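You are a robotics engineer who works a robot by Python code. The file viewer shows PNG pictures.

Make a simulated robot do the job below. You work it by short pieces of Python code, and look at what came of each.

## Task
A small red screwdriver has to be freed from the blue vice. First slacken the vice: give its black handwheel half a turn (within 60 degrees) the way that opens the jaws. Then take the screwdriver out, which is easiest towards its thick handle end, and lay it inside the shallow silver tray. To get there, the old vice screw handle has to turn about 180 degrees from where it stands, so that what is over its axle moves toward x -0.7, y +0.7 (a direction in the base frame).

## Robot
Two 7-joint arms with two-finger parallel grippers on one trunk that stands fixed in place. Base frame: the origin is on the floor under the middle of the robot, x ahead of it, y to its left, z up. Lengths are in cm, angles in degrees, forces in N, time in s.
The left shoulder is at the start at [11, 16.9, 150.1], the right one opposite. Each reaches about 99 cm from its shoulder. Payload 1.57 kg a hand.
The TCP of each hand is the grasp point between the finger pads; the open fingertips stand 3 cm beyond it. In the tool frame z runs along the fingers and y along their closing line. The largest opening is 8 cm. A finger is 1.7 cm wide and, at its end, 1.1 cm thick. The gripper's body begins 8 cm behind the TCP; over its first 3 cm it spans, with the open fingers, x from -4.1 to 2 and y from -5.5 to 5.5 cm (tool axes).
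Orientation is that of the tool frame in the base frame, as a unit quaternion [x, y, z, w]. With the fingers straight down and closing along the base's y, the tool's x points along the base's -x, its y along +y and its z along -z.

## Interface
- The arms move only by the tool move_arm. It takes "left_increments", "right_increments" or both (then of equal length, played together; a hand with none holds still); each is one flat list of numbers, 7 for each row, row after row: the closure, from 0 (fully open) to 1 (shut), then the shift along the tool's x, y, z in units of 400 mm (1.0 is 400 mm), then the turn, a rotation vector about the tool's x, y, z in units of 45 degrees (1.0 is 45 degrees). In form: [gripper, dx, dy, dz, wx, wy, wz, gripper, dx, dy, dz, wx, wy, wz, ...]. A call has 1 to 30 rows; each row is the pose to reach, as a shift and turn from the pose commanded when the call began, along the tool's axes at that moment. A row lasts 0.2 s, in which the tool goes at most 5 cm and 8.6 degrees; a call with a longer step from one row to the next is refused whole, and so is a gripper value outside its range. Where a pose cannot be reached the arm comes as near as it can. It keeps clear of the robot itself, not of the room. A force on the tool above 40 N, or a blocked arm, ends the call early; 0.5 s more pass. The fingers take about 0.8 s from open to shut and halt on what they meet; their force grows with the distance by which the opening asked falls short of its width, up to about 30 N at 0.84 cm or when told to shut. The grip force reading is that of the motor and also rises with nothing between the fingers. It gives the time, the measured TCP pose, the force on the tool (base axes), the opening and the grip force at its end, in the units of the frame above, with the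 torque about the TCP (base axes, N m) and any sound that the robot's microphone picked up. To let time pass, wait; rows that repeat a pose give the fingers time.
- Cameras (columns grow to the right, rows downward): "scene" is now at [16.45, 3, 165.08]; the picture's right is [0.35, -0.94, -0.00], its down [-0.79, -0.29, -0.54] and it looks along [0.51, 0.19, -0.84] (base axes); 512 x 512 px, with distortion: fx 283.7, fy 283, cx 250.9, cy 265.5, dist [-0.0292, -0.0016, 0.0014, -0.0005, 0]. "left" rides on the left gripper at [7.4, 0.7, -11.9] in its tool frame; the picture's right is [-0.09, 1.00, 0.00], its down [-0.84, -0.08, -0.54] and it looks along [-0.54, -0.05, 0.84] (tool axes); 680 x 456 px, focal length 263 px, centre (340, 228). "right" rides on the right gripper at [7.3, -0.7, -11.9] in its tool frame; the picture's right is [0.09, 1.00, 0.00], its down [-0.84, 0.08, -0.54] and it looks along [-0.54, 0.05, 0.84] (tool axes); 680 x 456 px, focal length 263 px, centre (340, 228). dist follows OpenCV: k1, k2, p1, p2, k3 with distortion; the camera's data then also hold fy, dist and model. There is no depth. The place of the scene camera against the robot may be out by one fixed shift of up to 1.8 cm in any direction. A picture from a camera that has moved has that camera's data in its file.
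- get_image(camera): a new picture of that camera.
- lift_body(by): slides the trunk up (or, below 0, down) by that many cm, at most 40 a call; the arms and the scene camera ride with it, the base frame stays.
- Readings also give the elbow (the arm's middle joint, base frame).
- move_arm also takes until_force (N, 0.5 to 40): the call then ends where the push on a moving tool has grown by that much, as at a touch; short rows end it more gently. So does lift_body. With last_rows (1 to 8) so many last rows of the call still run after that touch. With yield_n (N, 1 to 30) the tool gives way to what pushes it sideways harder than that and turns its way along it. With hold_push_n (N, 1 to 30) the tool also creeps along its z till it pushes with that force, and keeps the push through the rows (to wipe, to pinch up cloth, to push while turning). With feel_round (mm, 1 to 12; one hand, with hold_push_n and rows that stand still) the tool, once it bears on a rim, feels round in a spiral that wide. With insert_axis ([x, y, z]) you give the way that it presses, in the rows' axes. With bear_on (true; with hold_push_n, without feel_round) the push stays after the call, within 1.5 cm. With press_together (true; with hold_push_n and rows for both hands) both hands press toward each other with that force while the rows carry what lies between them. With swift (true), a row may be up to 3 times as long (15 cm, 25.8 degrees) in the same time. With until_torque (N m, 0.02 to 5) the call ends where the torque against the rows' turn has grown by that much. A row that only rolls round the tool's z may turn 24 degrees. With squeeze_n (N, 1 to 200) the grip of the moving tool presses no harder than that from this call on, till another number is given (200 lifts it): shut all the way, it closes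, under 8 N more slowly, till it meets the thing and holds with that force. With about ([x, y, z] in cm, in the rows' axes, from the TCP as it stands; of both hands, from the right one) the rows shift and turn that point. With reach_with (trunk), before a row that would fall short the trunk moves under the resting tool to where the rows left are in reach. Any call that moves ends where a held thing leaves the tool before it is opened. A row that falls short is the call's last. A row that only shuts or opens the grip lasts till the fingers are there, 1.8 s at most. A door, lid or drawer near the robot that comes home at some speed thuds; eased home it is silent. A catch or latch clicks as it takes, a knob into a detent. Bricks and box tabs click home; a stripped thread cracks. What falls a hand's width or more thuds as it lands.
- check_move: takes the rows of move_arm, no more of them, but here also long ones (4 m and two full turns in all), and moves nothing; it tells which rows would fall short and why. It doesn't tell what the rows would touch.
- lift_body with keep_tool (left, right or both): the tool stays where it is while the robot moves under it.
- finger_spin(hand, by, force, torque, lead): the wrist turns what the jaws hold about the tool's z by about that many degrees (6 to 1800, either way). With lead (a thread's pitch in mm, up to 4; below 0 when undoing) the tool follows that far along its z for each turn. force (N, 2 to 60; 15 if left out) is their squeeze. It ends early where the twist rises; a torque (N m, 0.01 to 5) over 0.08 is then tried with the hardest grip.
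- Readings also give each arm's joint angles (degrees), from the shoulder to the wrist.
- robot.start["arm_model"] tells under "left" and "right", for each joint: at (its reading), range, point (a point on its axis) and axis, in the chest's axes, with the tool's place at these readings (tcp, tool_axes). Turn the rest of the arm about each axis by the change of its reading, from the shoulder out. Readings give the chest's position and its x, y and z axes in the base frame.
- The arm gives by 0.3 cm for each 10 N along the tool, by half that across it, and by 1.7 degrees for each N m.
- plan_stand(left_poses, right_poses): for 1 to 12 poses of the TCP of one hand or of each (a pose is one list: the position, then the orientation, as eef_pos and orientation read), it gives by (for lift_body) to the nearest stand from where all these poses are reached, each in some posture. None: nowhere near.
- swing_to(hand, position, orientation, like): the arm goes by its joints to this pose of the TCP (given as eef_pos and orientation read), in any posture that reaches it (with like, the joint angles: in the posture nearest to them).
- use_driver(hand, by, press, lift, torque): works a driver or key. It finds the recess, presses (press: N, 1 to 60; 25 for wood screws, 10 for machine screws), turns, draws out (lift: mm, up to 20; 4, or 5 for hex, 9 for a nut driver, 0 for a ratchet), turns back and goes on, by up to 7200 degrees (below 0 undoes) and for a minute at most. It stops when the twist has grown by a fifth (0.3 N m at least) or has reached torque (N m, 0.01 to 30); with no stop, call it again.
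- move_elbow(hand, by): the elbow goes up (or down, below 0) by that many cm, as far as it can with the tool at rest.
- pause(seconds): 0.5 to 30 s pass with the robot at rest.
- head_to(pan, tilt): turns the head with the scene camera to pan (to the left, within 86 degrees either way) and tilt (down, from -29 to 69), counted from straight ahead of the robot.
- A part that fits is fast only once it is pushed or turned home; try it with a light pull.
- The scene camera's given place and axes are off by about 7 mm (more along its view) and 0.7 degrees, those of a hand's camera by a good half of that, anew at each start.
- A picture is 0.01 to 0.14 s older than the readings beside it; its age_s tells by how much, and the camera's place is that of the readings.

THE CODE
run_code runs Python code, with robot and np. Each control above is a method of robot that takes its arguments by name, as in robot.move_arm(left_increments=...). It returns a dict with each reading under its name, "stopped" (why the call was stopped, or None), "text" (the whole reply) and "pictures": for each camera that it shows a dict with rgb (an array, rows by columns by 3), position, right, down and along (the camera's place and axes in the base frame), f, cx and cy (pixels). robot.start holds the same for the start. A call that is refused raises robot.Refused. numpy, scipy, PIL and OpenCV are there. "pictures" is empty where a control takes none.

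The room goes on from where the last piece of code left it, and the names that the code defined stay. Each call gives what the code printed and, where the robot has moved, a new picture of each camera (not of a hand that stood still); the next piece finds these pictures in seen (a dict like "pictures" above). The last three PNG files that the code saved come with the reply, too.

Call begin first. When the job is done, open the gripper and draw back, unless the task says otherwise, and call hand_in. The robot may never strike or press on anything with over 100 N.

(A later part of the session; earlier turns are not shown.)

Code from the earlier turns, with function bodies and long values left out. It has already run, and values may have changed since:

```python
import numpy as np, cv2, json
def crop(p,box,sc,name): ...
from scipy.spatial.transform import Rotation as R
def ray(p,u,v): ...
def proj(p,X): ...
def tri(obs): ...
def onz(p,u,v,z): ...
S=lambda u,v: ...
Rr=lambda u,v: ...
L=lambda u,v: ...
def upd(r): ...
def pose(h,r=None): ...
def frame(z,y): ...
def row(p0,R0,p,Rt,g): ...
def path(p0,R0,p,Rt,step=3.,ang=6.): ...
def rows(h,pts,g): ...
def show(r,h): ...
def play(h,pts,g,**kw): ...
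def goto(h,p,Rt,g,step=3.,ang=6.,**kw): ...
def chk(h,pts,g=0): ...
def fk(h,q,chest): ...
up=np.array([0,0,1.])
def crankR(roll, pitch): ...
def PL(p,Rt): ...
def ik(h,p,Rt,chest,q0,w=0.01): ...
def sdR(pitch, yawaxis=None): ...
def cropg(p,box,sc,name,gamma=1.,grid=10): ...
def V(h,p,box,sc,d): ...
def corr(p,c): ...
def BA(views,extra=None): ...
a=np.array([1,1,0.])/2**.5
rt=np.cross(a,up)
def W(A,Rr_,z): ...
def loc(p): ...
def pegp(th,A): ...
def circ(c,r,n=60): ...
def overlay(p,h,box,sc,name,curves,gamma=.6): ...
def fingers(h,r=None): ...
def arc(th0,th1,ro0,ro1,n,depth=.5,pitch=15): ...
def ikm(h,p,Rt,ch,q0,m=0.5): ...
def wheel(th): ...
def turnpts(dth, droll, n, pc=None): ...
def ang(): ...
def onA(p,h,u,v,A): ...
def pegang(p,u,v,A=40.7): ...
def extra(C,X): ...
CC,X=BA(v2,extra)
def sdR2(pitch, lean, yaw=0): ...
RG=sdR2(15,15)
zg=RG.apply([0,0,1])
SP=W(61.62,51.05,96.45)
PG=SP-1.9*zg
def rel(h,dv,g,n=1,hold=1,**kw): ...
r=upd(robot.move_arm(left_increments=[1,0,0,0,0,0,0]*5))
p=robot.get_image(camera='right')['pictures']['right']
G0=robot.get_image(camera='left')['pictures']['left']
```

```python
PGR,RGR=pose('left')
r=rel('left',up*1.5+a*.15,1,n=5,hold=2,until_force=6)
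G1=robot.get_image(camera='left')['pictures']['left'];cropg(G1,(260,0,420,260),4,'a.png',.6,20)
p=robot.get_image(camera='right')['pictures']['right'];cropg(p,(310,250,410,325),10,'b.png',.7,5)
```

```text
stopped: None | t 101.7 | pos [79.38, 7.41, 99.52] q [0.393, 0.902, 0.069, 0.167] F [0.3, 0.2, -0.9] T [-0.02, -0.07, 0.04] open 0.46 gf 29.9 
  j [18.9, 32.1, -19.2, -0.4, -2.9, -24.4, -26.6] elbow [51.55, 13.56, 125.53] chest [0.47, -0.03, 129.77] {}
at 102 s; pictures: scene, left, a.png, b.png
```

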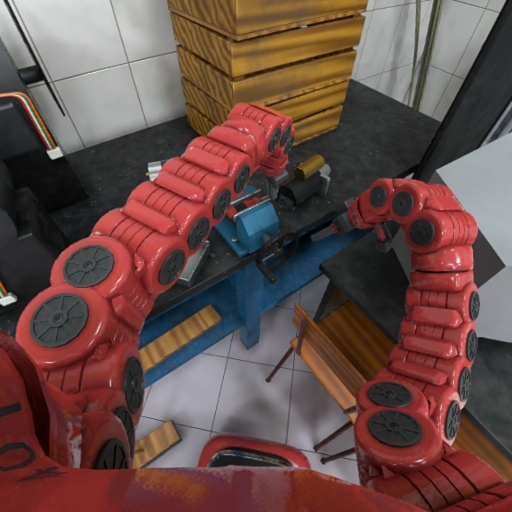

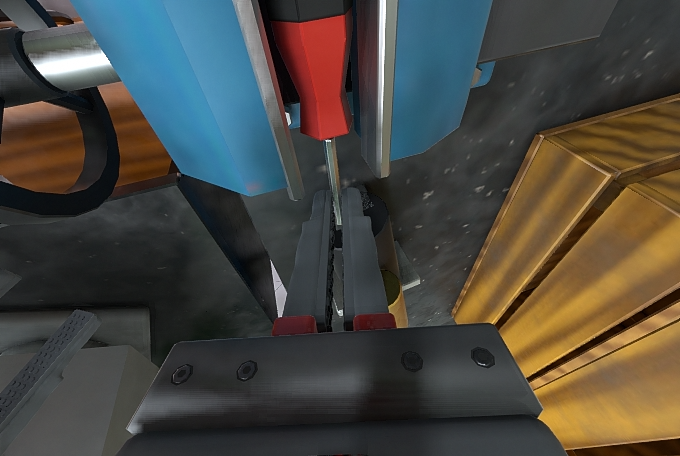

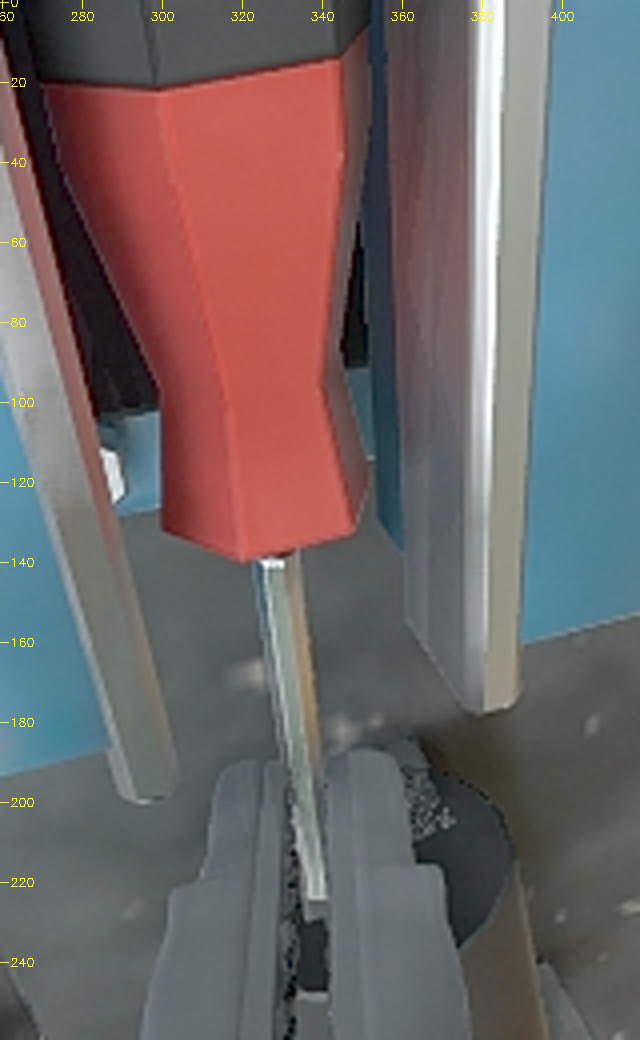

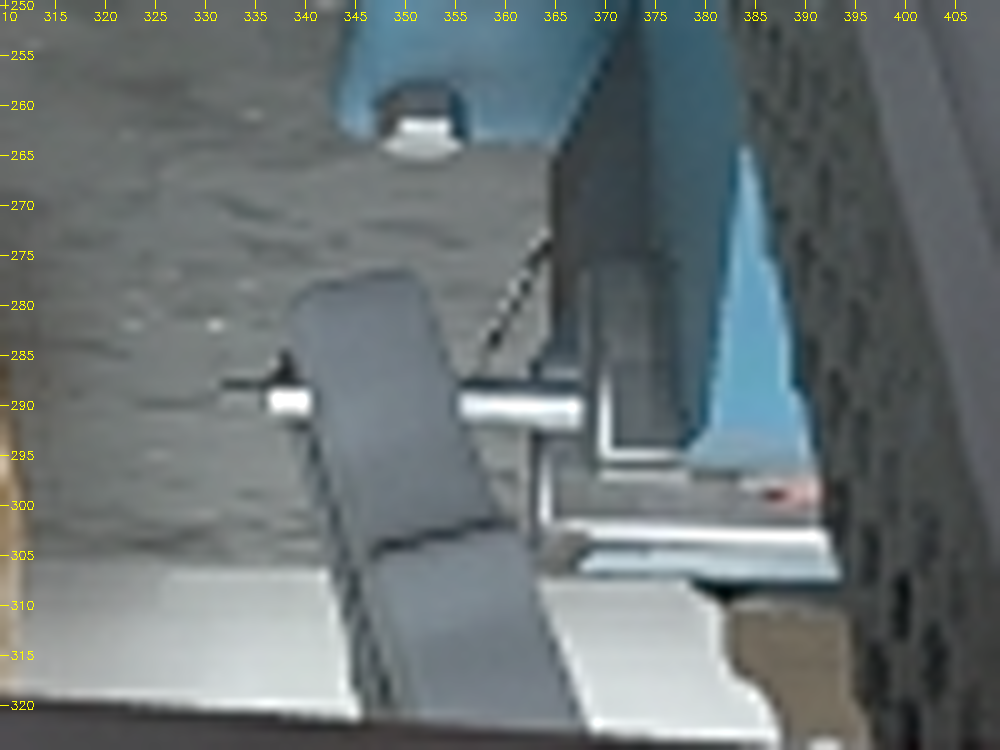

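```python
Sg0=W(61.58,51.42,96.45)
def held(S,unlean=0,yaw=0,tilt=0):
    Q=R.from_euler('z',yaw,degrees=True)*R.from_rotvec(a*np.radians(tilt))*R.from_rotvec(-rt*np.radians(unlean))
    return np.array(S)+Q.apply(PGR-Sg0),Q*RGR
print(held(Sg0,15)[1].as_matrix(),RGR.inv().apply(Sg0-PGR))
TC=np.array([60.46,34.52,0]);td=np.array([np.cos(np.radians(81.9)),np.sin(np.radians(81.9)),0])
Sdrop=TC-td*(51.42-44.8)
r=rel('left',up*4.6,1,n=8,hold=1,until_force=6)
def chain(h,ps,step=2.,ang=5.):
    cur=pose(h);out=[]
    for q in ps: out+=path(*cur,*q,step,ang);cur=q
    return out
way=[held(W(62.5,40,102.3),10,-8),held(W(62.5,30,102),15,-35),held(Sdrop+up*96,15,-53.1),held(Sdrop+up*88.8,15,-53.1)]
pts=chain('left',way,2.5,5);print(len(pts));c=chk('left',pts,1)
```

```text
[[-0.68  0.71  0.18]
 [ 0.68  0.71 -0.18]
 [-0.26 -0.   -0.97]] [0.02 0.05 1.9 ]
stopped: None | t 104.0 | pos [79.22, 7.44, 104.22] q [0.393, 0.902, 0.069, 0.167] F [-0.5, -1.2, -0.5] T [-0.04, -0.06, 0.02] open 0.46 gf 30.0 
  j [19.1, 33.0, -19.1, 1.1, -1.1, -27.1, -27.3] elbow [51.52, 13.84, 128.04] chest [0.46, -0.03, 129.77] {}
18
left hand would fall short: row 15, 16, 17 (row 15: joint 3, 6 at its end (1 is at the shoulder); short by 1.3 cm and 2.0 degrees; another posture of the arm reaches the last pose; with reach_with the robot looks for a place from which the rows are in reach)
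at 104 s; pictures: scene, left
```

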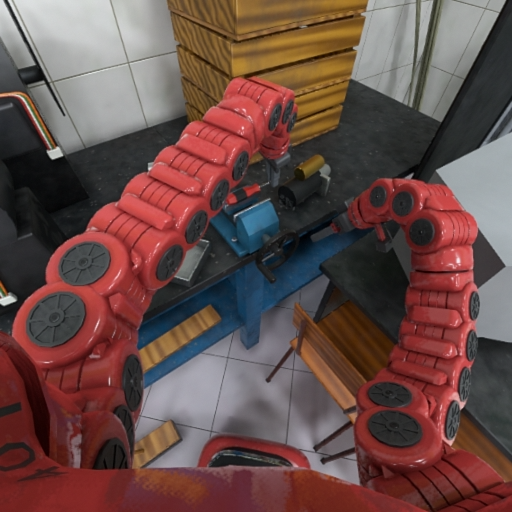

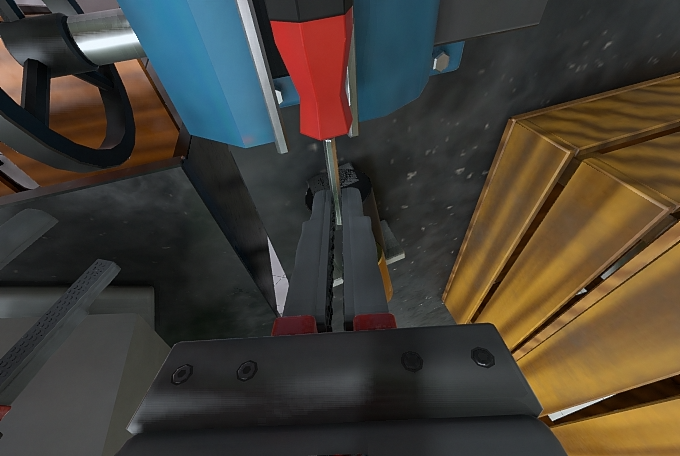

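```python
pts=chain('left',way[:2],1.5,3);c=chk('left',pts,1)
if 'every row' in c['text']:
    r=play('left',pts+[pts[-1]],1)
    if not r['stopped']:
        r=upd(robot.lift_body(by=7,keep_tool='left'));show(r,'left');show(r,'right')
        pts=chain('left',way[2:],2,4);print(len(pts));c=chk('left',pts,1)
```

```text
every row is in reach
stopped: None | t 108.8 | pos [65.42, 23.37, 103.73] q [0.636, 0.761, -0.084, 0.099] F [-0.2, 1.3, -0.6] T [-0.05, 0.02, 0.0] open 0.46 gf 30.4 
  j [64.1, 32.1, -32.3, 4.7, 21.5, -35.8, -72.1] elbow [44.78, 32.09, 126.63] chest [0.43, 0.12, 128.59] {}
stopped: None | t 110.4 | pos [65.36, 23.21, 103.75] q [0.636, 0.761, -0.084, 0.099] F [-0.1, -1.3, -0.4] T [-0.04, -0.02, 0.02] open 0.46 gf 29.7 
  j [65.9, 31.4, -34.1, 1.4, 18.3, -31.2, -75.8] elbow [44.48, 31.67, 130.1] chest [0.44, 0.11, 135.44] {}
stopped: None | t 110.4 | pos [67.59, -8.36, 105.62] q [-0.364, 0.895, 0.114, 0.232] F [0.1, -0.4, -0.7] T [0.01, 0.02, -0.01] open 4.8 gf 0.0 
  j [-27.5, 14.8, 33.2, 19.6, 74.3, -34.2, -22.8] elbow [42.19, -23.93, 119.47] chest [0.44, 0.11, 135.44] {}
9
every row is in reach
at 110 s; pictures: scene, right, left
```

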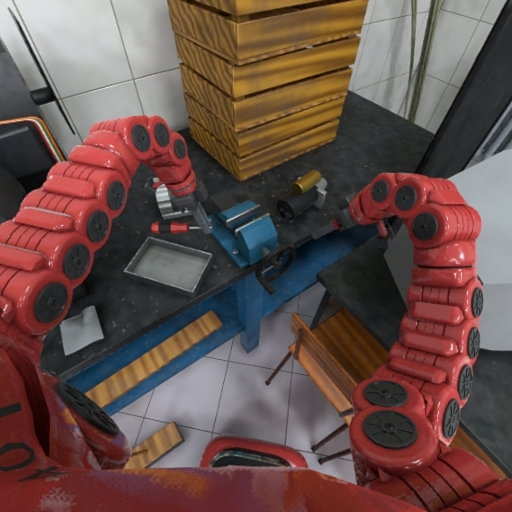

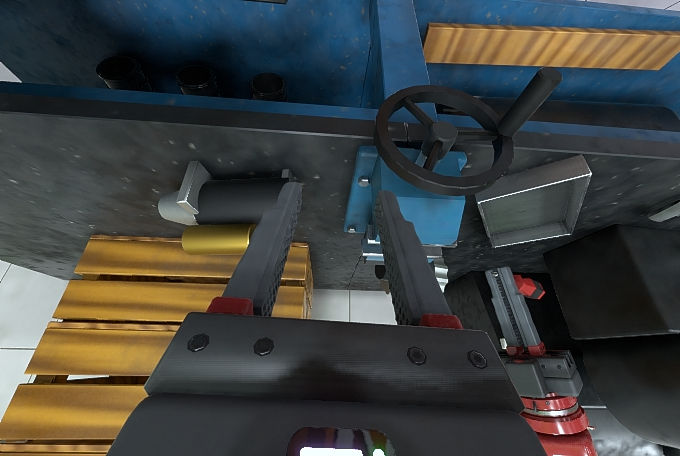

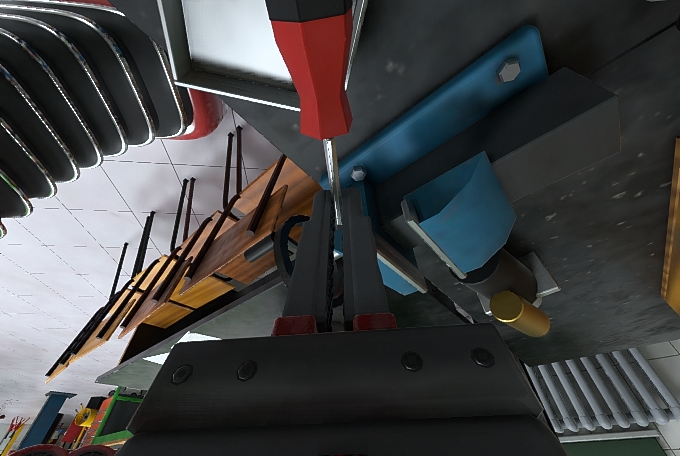

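```python
pts=chain('left',[held(Sdrop+up*99,15,-53.1),held(Sdrop+up*93.5,15,-53.1)],1.2,2.5);c=chk('left',pts,1)
if 'every row' in c['text']:
    r=play('left',pts+[pts[-1]],1,until_force=6)
    print(pts[-1][0])
    def sdline():
        p,Rt=pose('left');Q=Rt*RGR.inv();return [p+Q.apply(W(61.58,x,96.45)-PGR) for x in(36.3,53.25)]
    print(sdline())
    tray=[np.array(x) for x in[(65.67,22.91,89.9),(52.21,24.83,89.9),(55.25,46.13,89.9),(68.7,44.2,89.9),(65.67,22.91,89.9)]]
    p=robot.get_image(camera='left')['pictures']['left'];overlay(p,'left',(0,0,680,340),2,'a.png',[tray,sdline()],.8)
    p=robot.get_image(camera='right')['pictures']['right'];overlay(p,'right',(450,130,630,290),6,'b.png',[tray,sdline()],.7)
```

```text
every row is in reach
stopped: None | t 116.5 | pos [59.55, 28.45, 95.35] q [0.75, 0.649, -0.098, 0.083] F [0.3, -0.1, -1.0] T [-0.02, 0.0, -0.04] open 0.46 gf 30.3 
  j [73.2, 18.9, -36.1, 7.7, -18.5, -37.2, -108.2] elbow [40.98, 30.7, 119.73] chest [0.42, 0.01, 135.5] {}
[59.55 28.43 95.34]
[array([61.69, 42.95, 93.53]), array([59.26, 26.17, 93.5 ])]
at 116 s; pictures: scene, left, a.png, b.png
```

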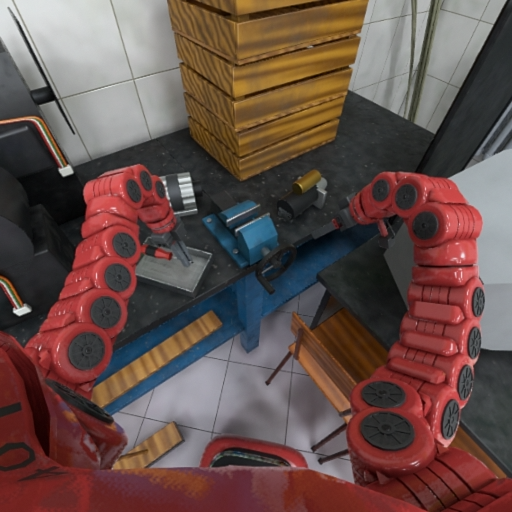

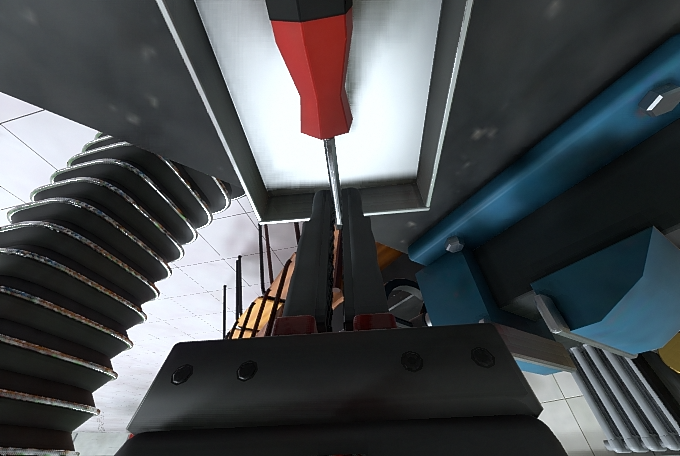

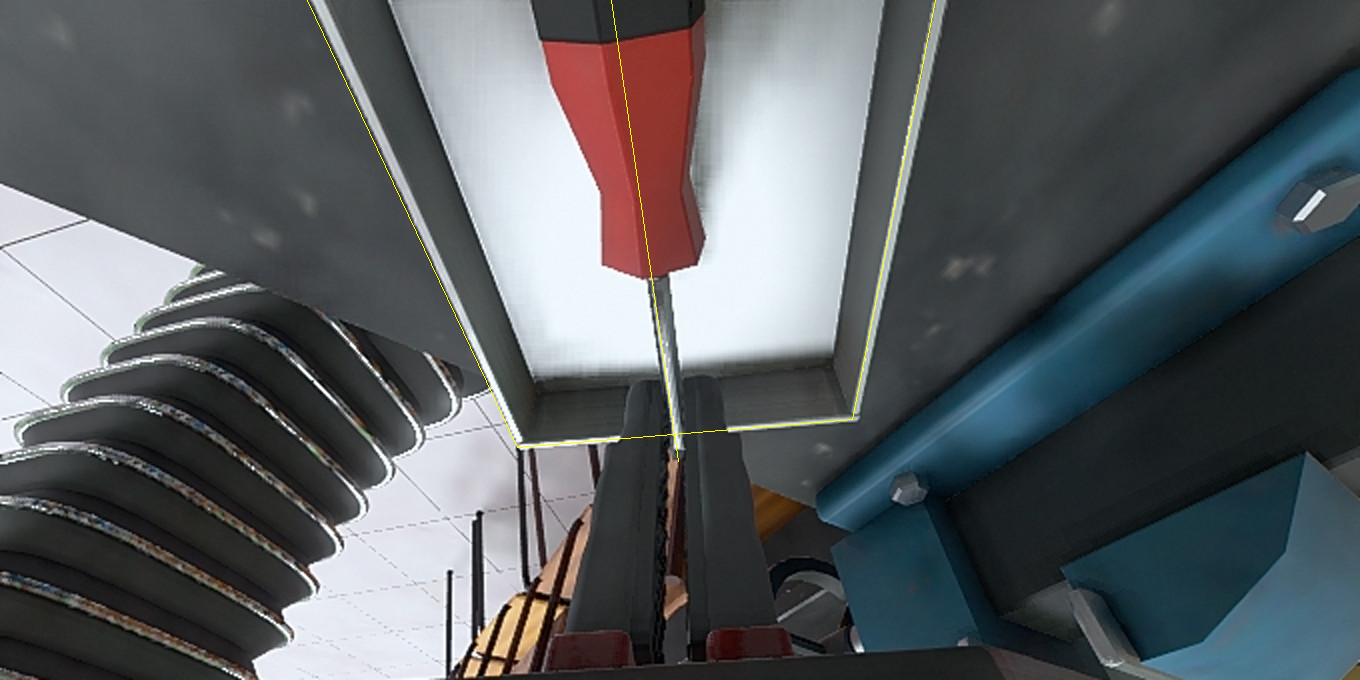

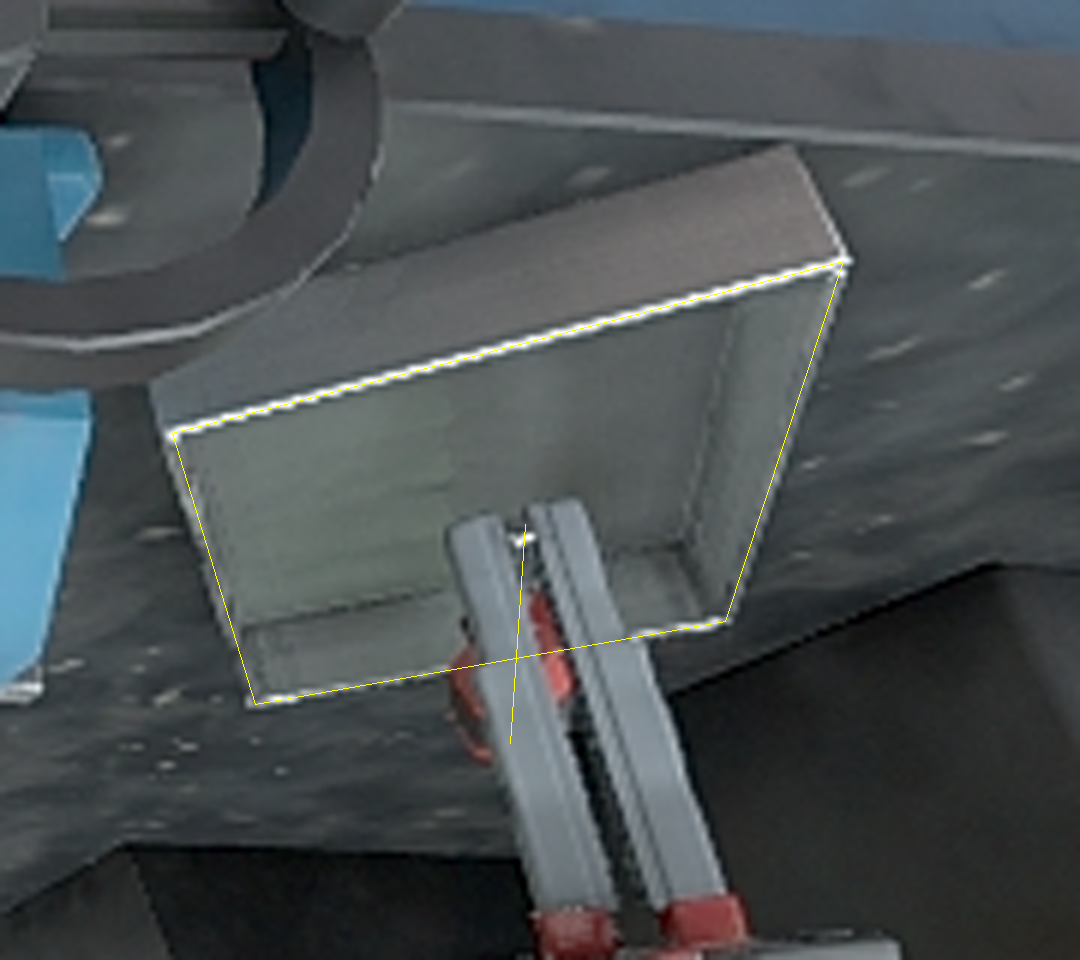

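```python
q=corr(seen['left'],CC['left'])
for z in(86.8,87.2,87.6): print(z,onz(q,266,191,z),onz(q,416,180,z))
pts=chain('left',[held(Sdrop+up*90.0,15,-53.1)],.7,2.5)
pts+=path(*pts[-1],*held(Sdrop+up*88.0,15,-53.1),.2,2)
c=chk('left',pts,1)
if 'every row' in c['text']:
    r=play('left',pts,1,until_force=2.5);print(sdline())
    p=robot.get_image(camera='right')['pictures']['right'];overlay(p,'right',(450,130,630,290),6,'b.png',[tray,sdline()],.7)
```

```text
86.8 [52.69 25.61 86.8 ] [65.59 23.48 86.8 ]
87.2 [52.9  25.89 87.2 ] [65.51 23.81 87.2 ]
87.6 [53.1  26.18 87.6 ] [65.43 24.15 87.6 ]
every row is in reach
stopped: stopped in row 16 (left hand): the force on the tool changed by as much as was asked; the commanded pose now lies on the row's line, as far along as the tool got | t 120.5 | pos [59.64, 28.53, 90.27] q [0.75, 0.649, -0.098, 0.083] F [0.2, 0.0, -0.2] T [-0.07, -0.01, -0.01] open 0.47 gf 30.7 
  j [71.3, 18.6, -33.2, 5.8, -17.3, -34.1, -109.4] elbow [41.16, 31.55, 117.28] chest [0.43, 0.03, 135.5] {}
[array([61.78, 43.03, 88.45]), array([59.35, 26.25, 88.42])]
at 121 s; pictures: scene, left, b.png
```

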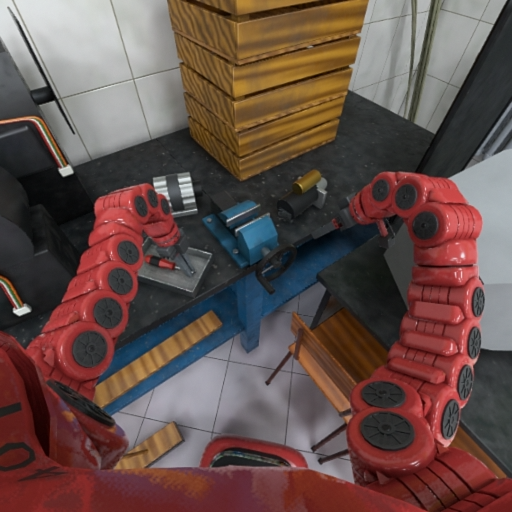

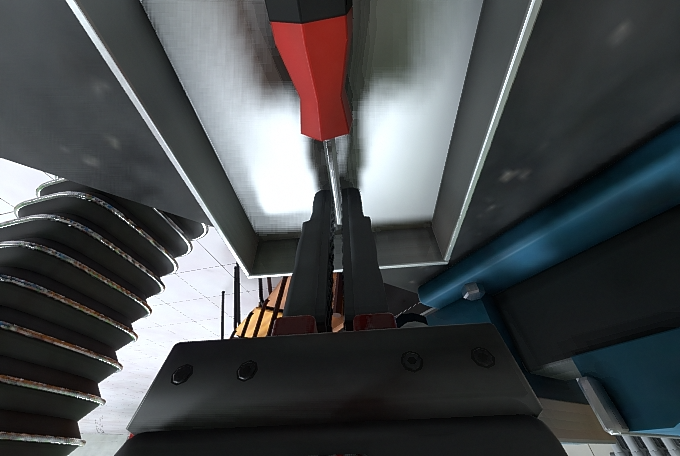

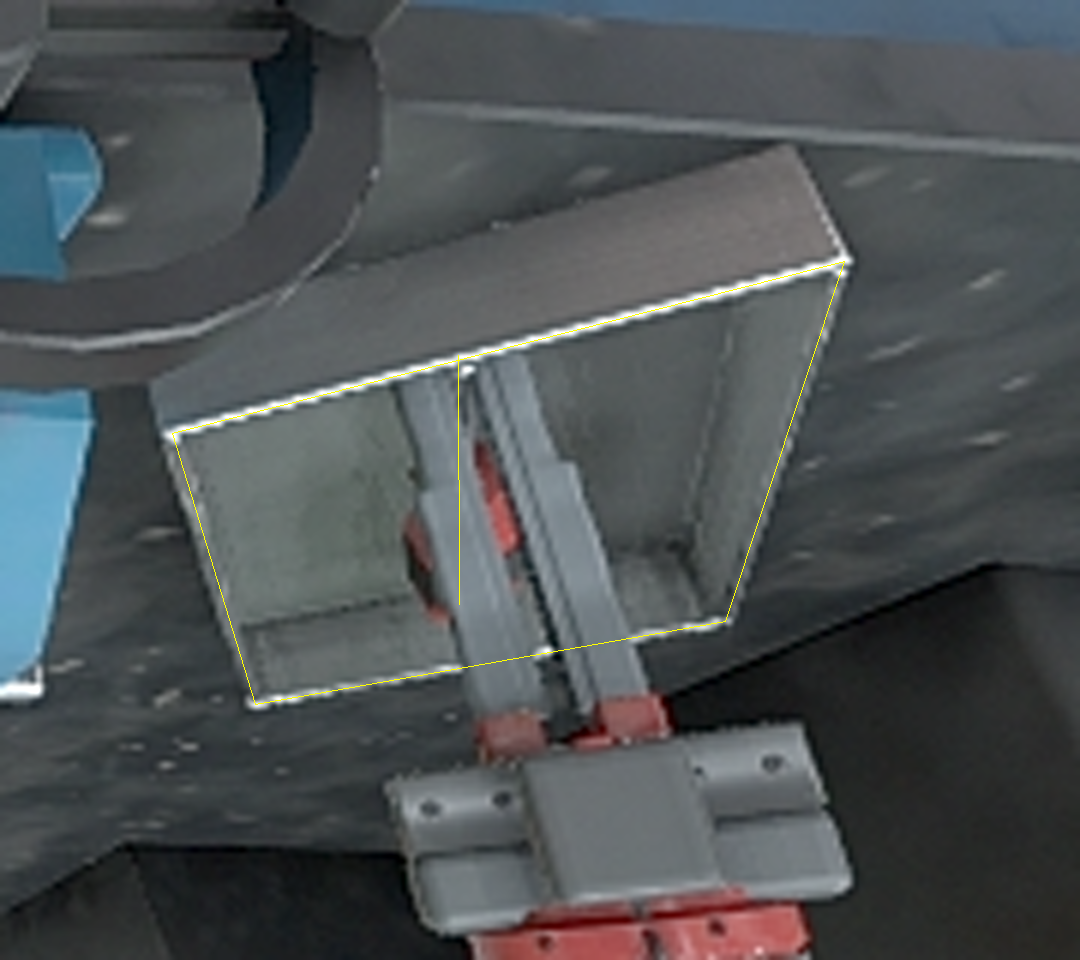

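```python
r=upd(robot.move_arm(left_increments=[.9,0,0,0,0,0,0]*2+[.8,0,0,0,0,0,0]*2+[.6,0,0,0,0,0,0]*3));show(r,'left')
p=robot.get_image(camera='left')['pictures']['left'];cropg(p,(200,0,480,290),3,'a.png',.8,20)
p0,R0=pose('left')
pts=path(p0,R0,p0+up*7,R0,1.2);c=chk('left',pts,.6)
if 'every row' in c['text']: r=play('left',pts+[pts[-1]],.6,until_force=8)
```

```text
stopped: None | t 122.5 | pos [59.63, 28.67, 90.27] q [0.75, 0.649, -0.101, 0.083] F [-0.3, -0.4, -0.6] T [0.01, -0.01, -0.03] open 3.18 gf 0.1 
  j [70.4, 18.7, -32.7, 6.0, -16.7, -34.2, -109.4] elbow [41.4, 31.68, 117.01] chest [0.4, -0.0, 135.51] {}
every row is in reach
stopped: None | t 125.9 | pos [59.82, 28.48, 97.3] q [0.75, 0.649, -0.1, 0.082] F [0.5, 0.1, 0.0] T [0.01, 0.02, 0.0] open 3.18 gf 0.2 
  j [72.3, 19.6, -36.0, 8.4, -16.7, -38.4, -107.4] elbow [41.18, 31.38, 121.09] chest [0.4, -0.0, 135.51] {}
at 126 s; pictures: scene, left, a.png
```

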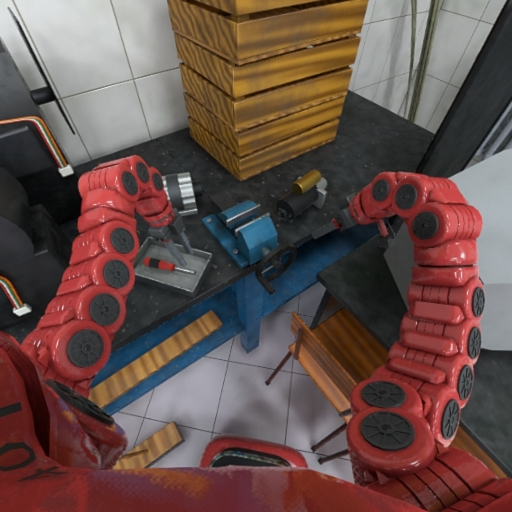

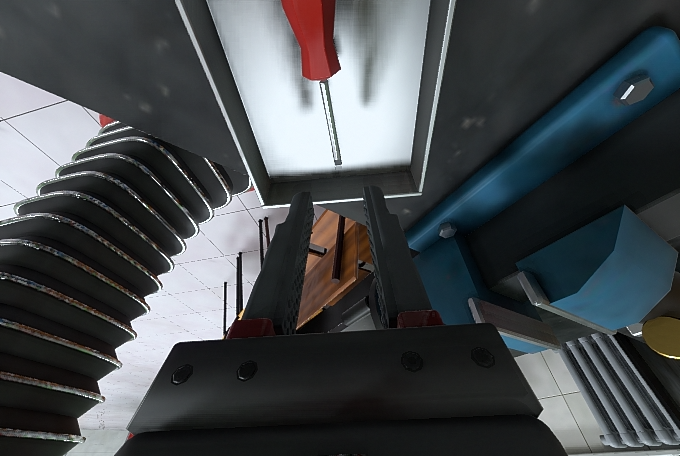

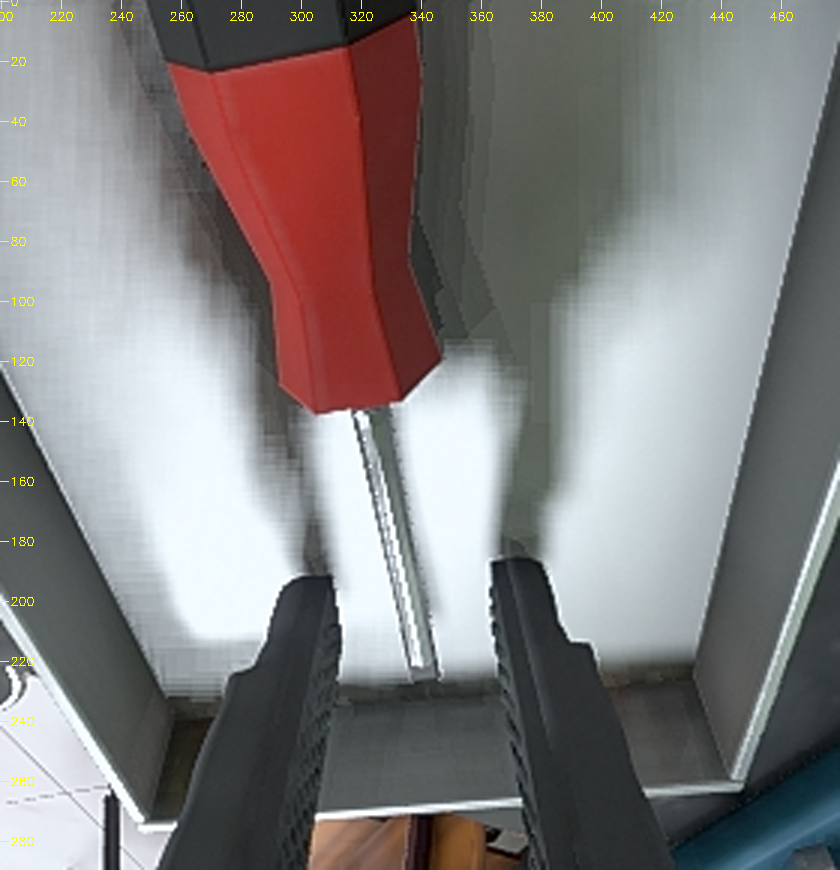

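```python
r=upd(robot.lift_body(by=12));show(r,'left');show(r,'right')
r=upd(robot.move_arm(left_increments=[0,0,0,0,0,0,0]*4,right_increments=[0,0,0,0,0,0,0]*4));show(r,'left');show(r,'right')
r=upd(robot.pause(seconds=2))
PF={c:robot.get_image(camera=c)['pictures'][c] for c in('scene','left','right')}
overlay(PF['right'],'right',(330,20,580,230),5,'a.png',wheel(181.5)+[tray])
cropg(PF['scene'],(130,170,350,330),5,'b.png',.8,20)
```

```text
stopped: None | t 127.8 | pos [59.67, 28.38, 109.16] q [0.749, 0.649, -0.101, 0.082] F [-0.3, 0.8, -0.4] T [0.02, 0.03, 0.03] open 3.18 gf 0.1 
  j [72.3, 19.5, -36.1, 8.4, -16.9, -38.4, -107.4] elbow [41.45, 31.04, 132.66] chest [0.34, 0.05, 147.35] {}
stopped: None | t 127.8 | pos [67.56, -8.38, 117.68] q [-0.364, 0.894, 0.115, 0.233] F [-0.1, -0.1, 0.0] T [0.01, -0.03, 0.01] open 4.8 gf 0.0 
  j [-29.7, 14.7, 34.9, 19.1, 76.1, -34.0, -23.4] elbow [41.82, -23.37, 131.41] chest [0.34, 0.05, 147.35] {}
stopped: None | t 129.4 | pos [59.68, 28.37, 109.18] q [0.749, 0.649, -0.101, 0.083] F [-0.4, -0.4, -0.4] T [-0.02, 0.0, -0.01] open 7.97 gf 0.1 
  j [72.3, 19.5, -36.1, 8.5, -17.0, -38.5, -107.4] elbow [41.45, 31.04, 132.66] chest [0.45, 0.29, 147.34] {}
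stopped: None | t 129.4 | pos [67.66, -8.41, 117.73] q [-0.364, 0.894, 0.115, 0.233] F [1.0, 0.0, -0.1] T [0.03, -0.03, -0.03] open 8.0 gf 0.1 
  j [-29.8, 14.8, 34.8, 19.0, 75.9, -34.1, -23.6] elbow [41.84, -23.32, 132.02] chest [0.45, 0.29, 147.34] {}
at 131 s; pictures: scene, right, left, a.png, b.png
```

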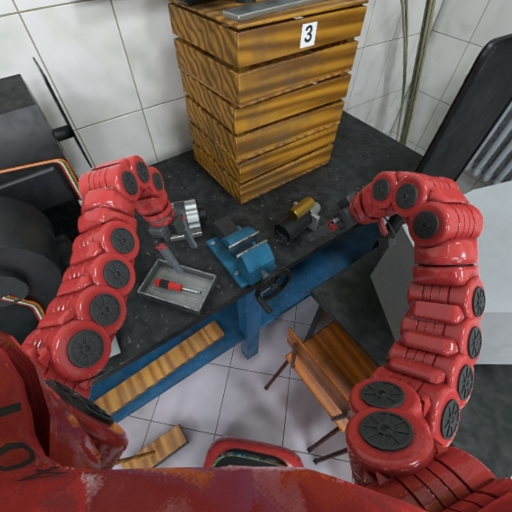

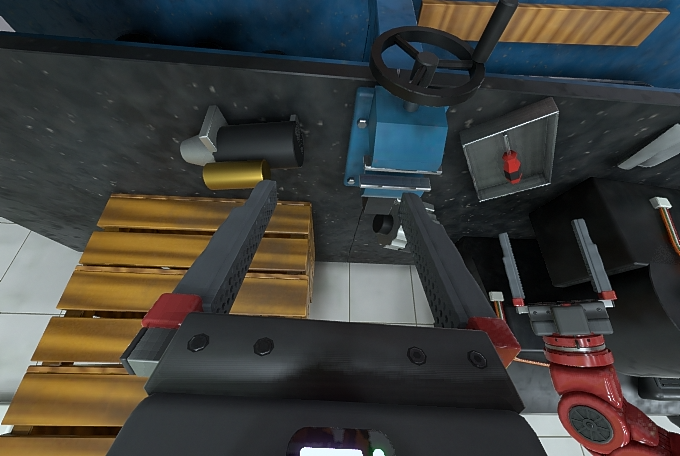

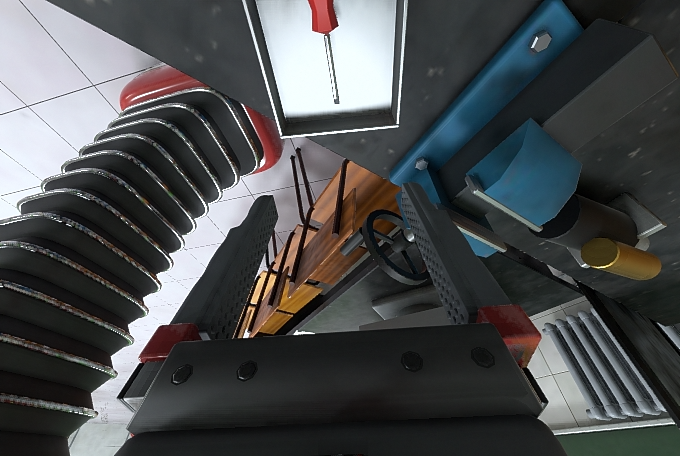

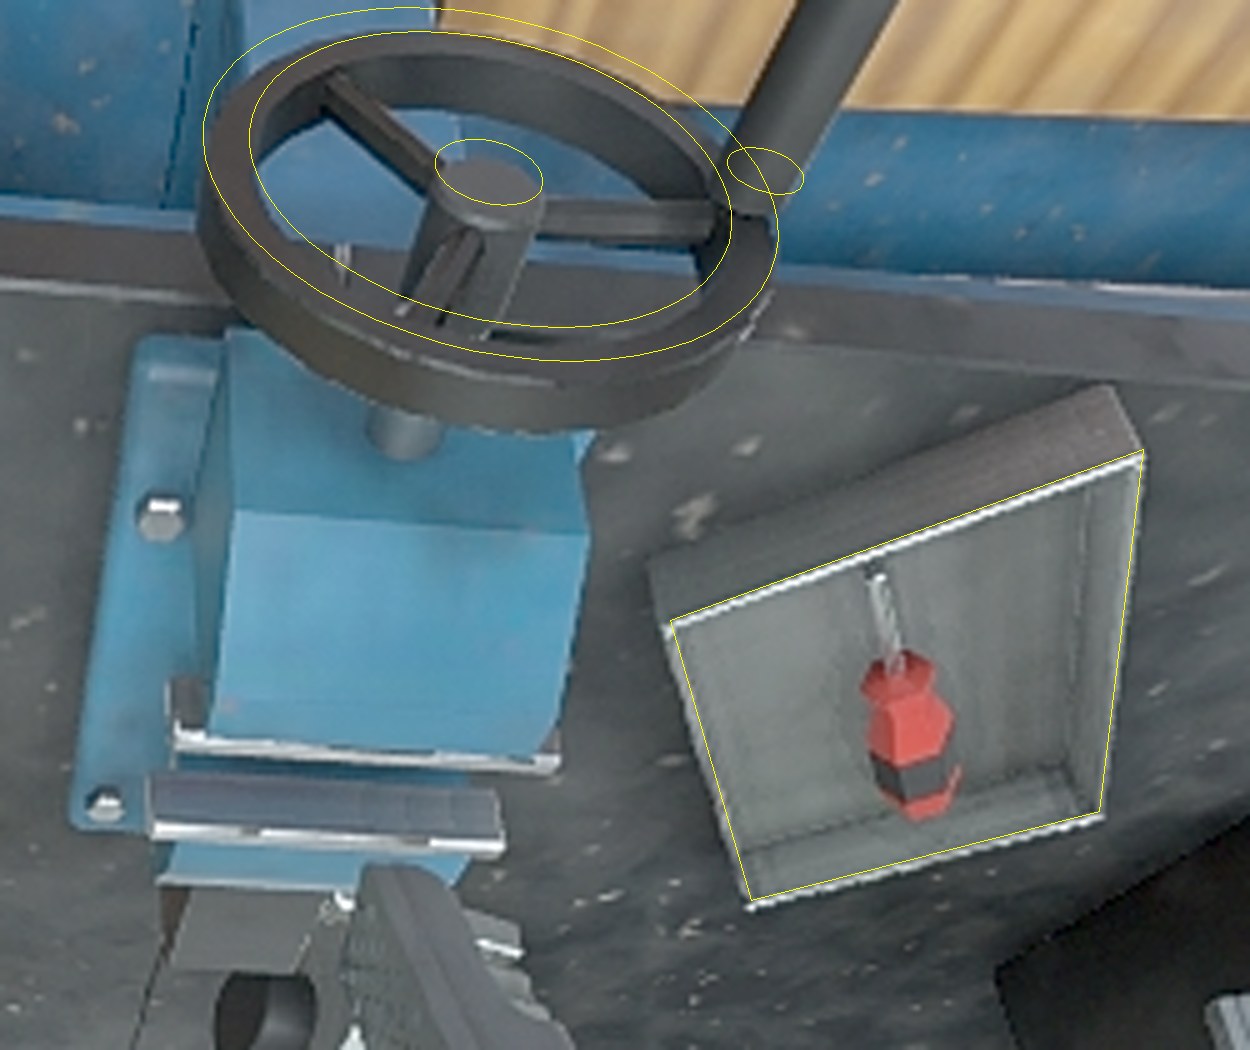

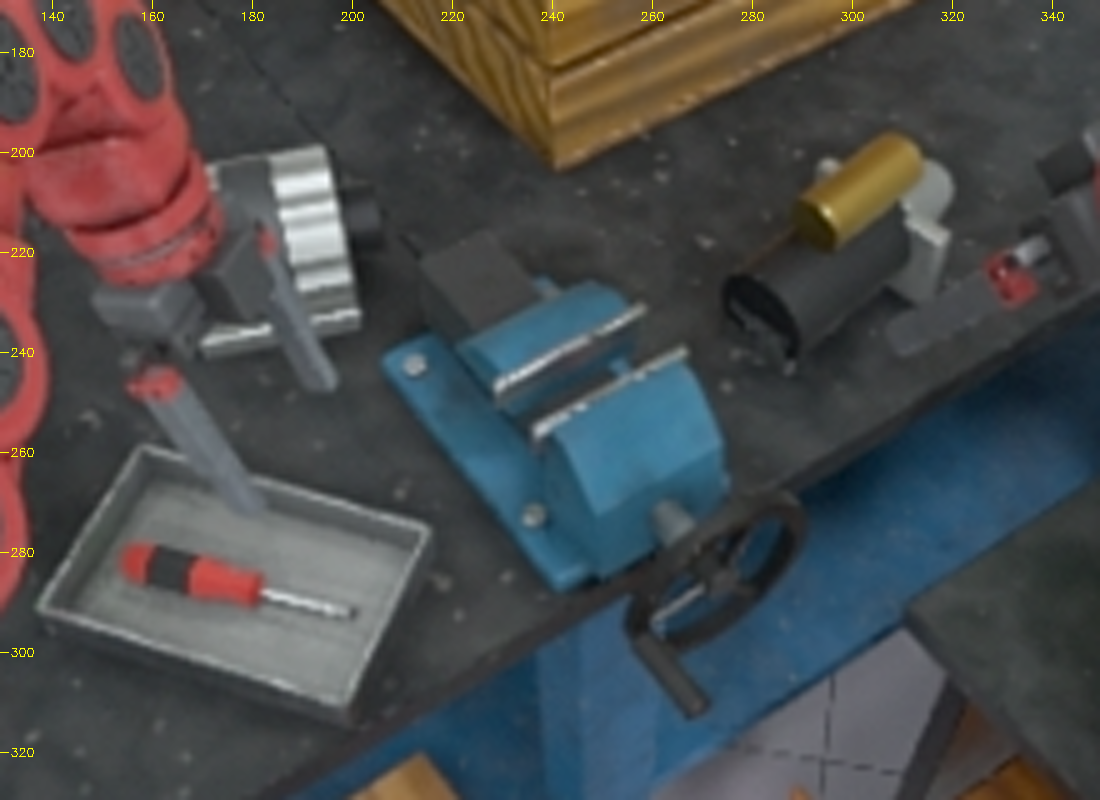

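Request:
hand_in()

```text
Handed in.
```

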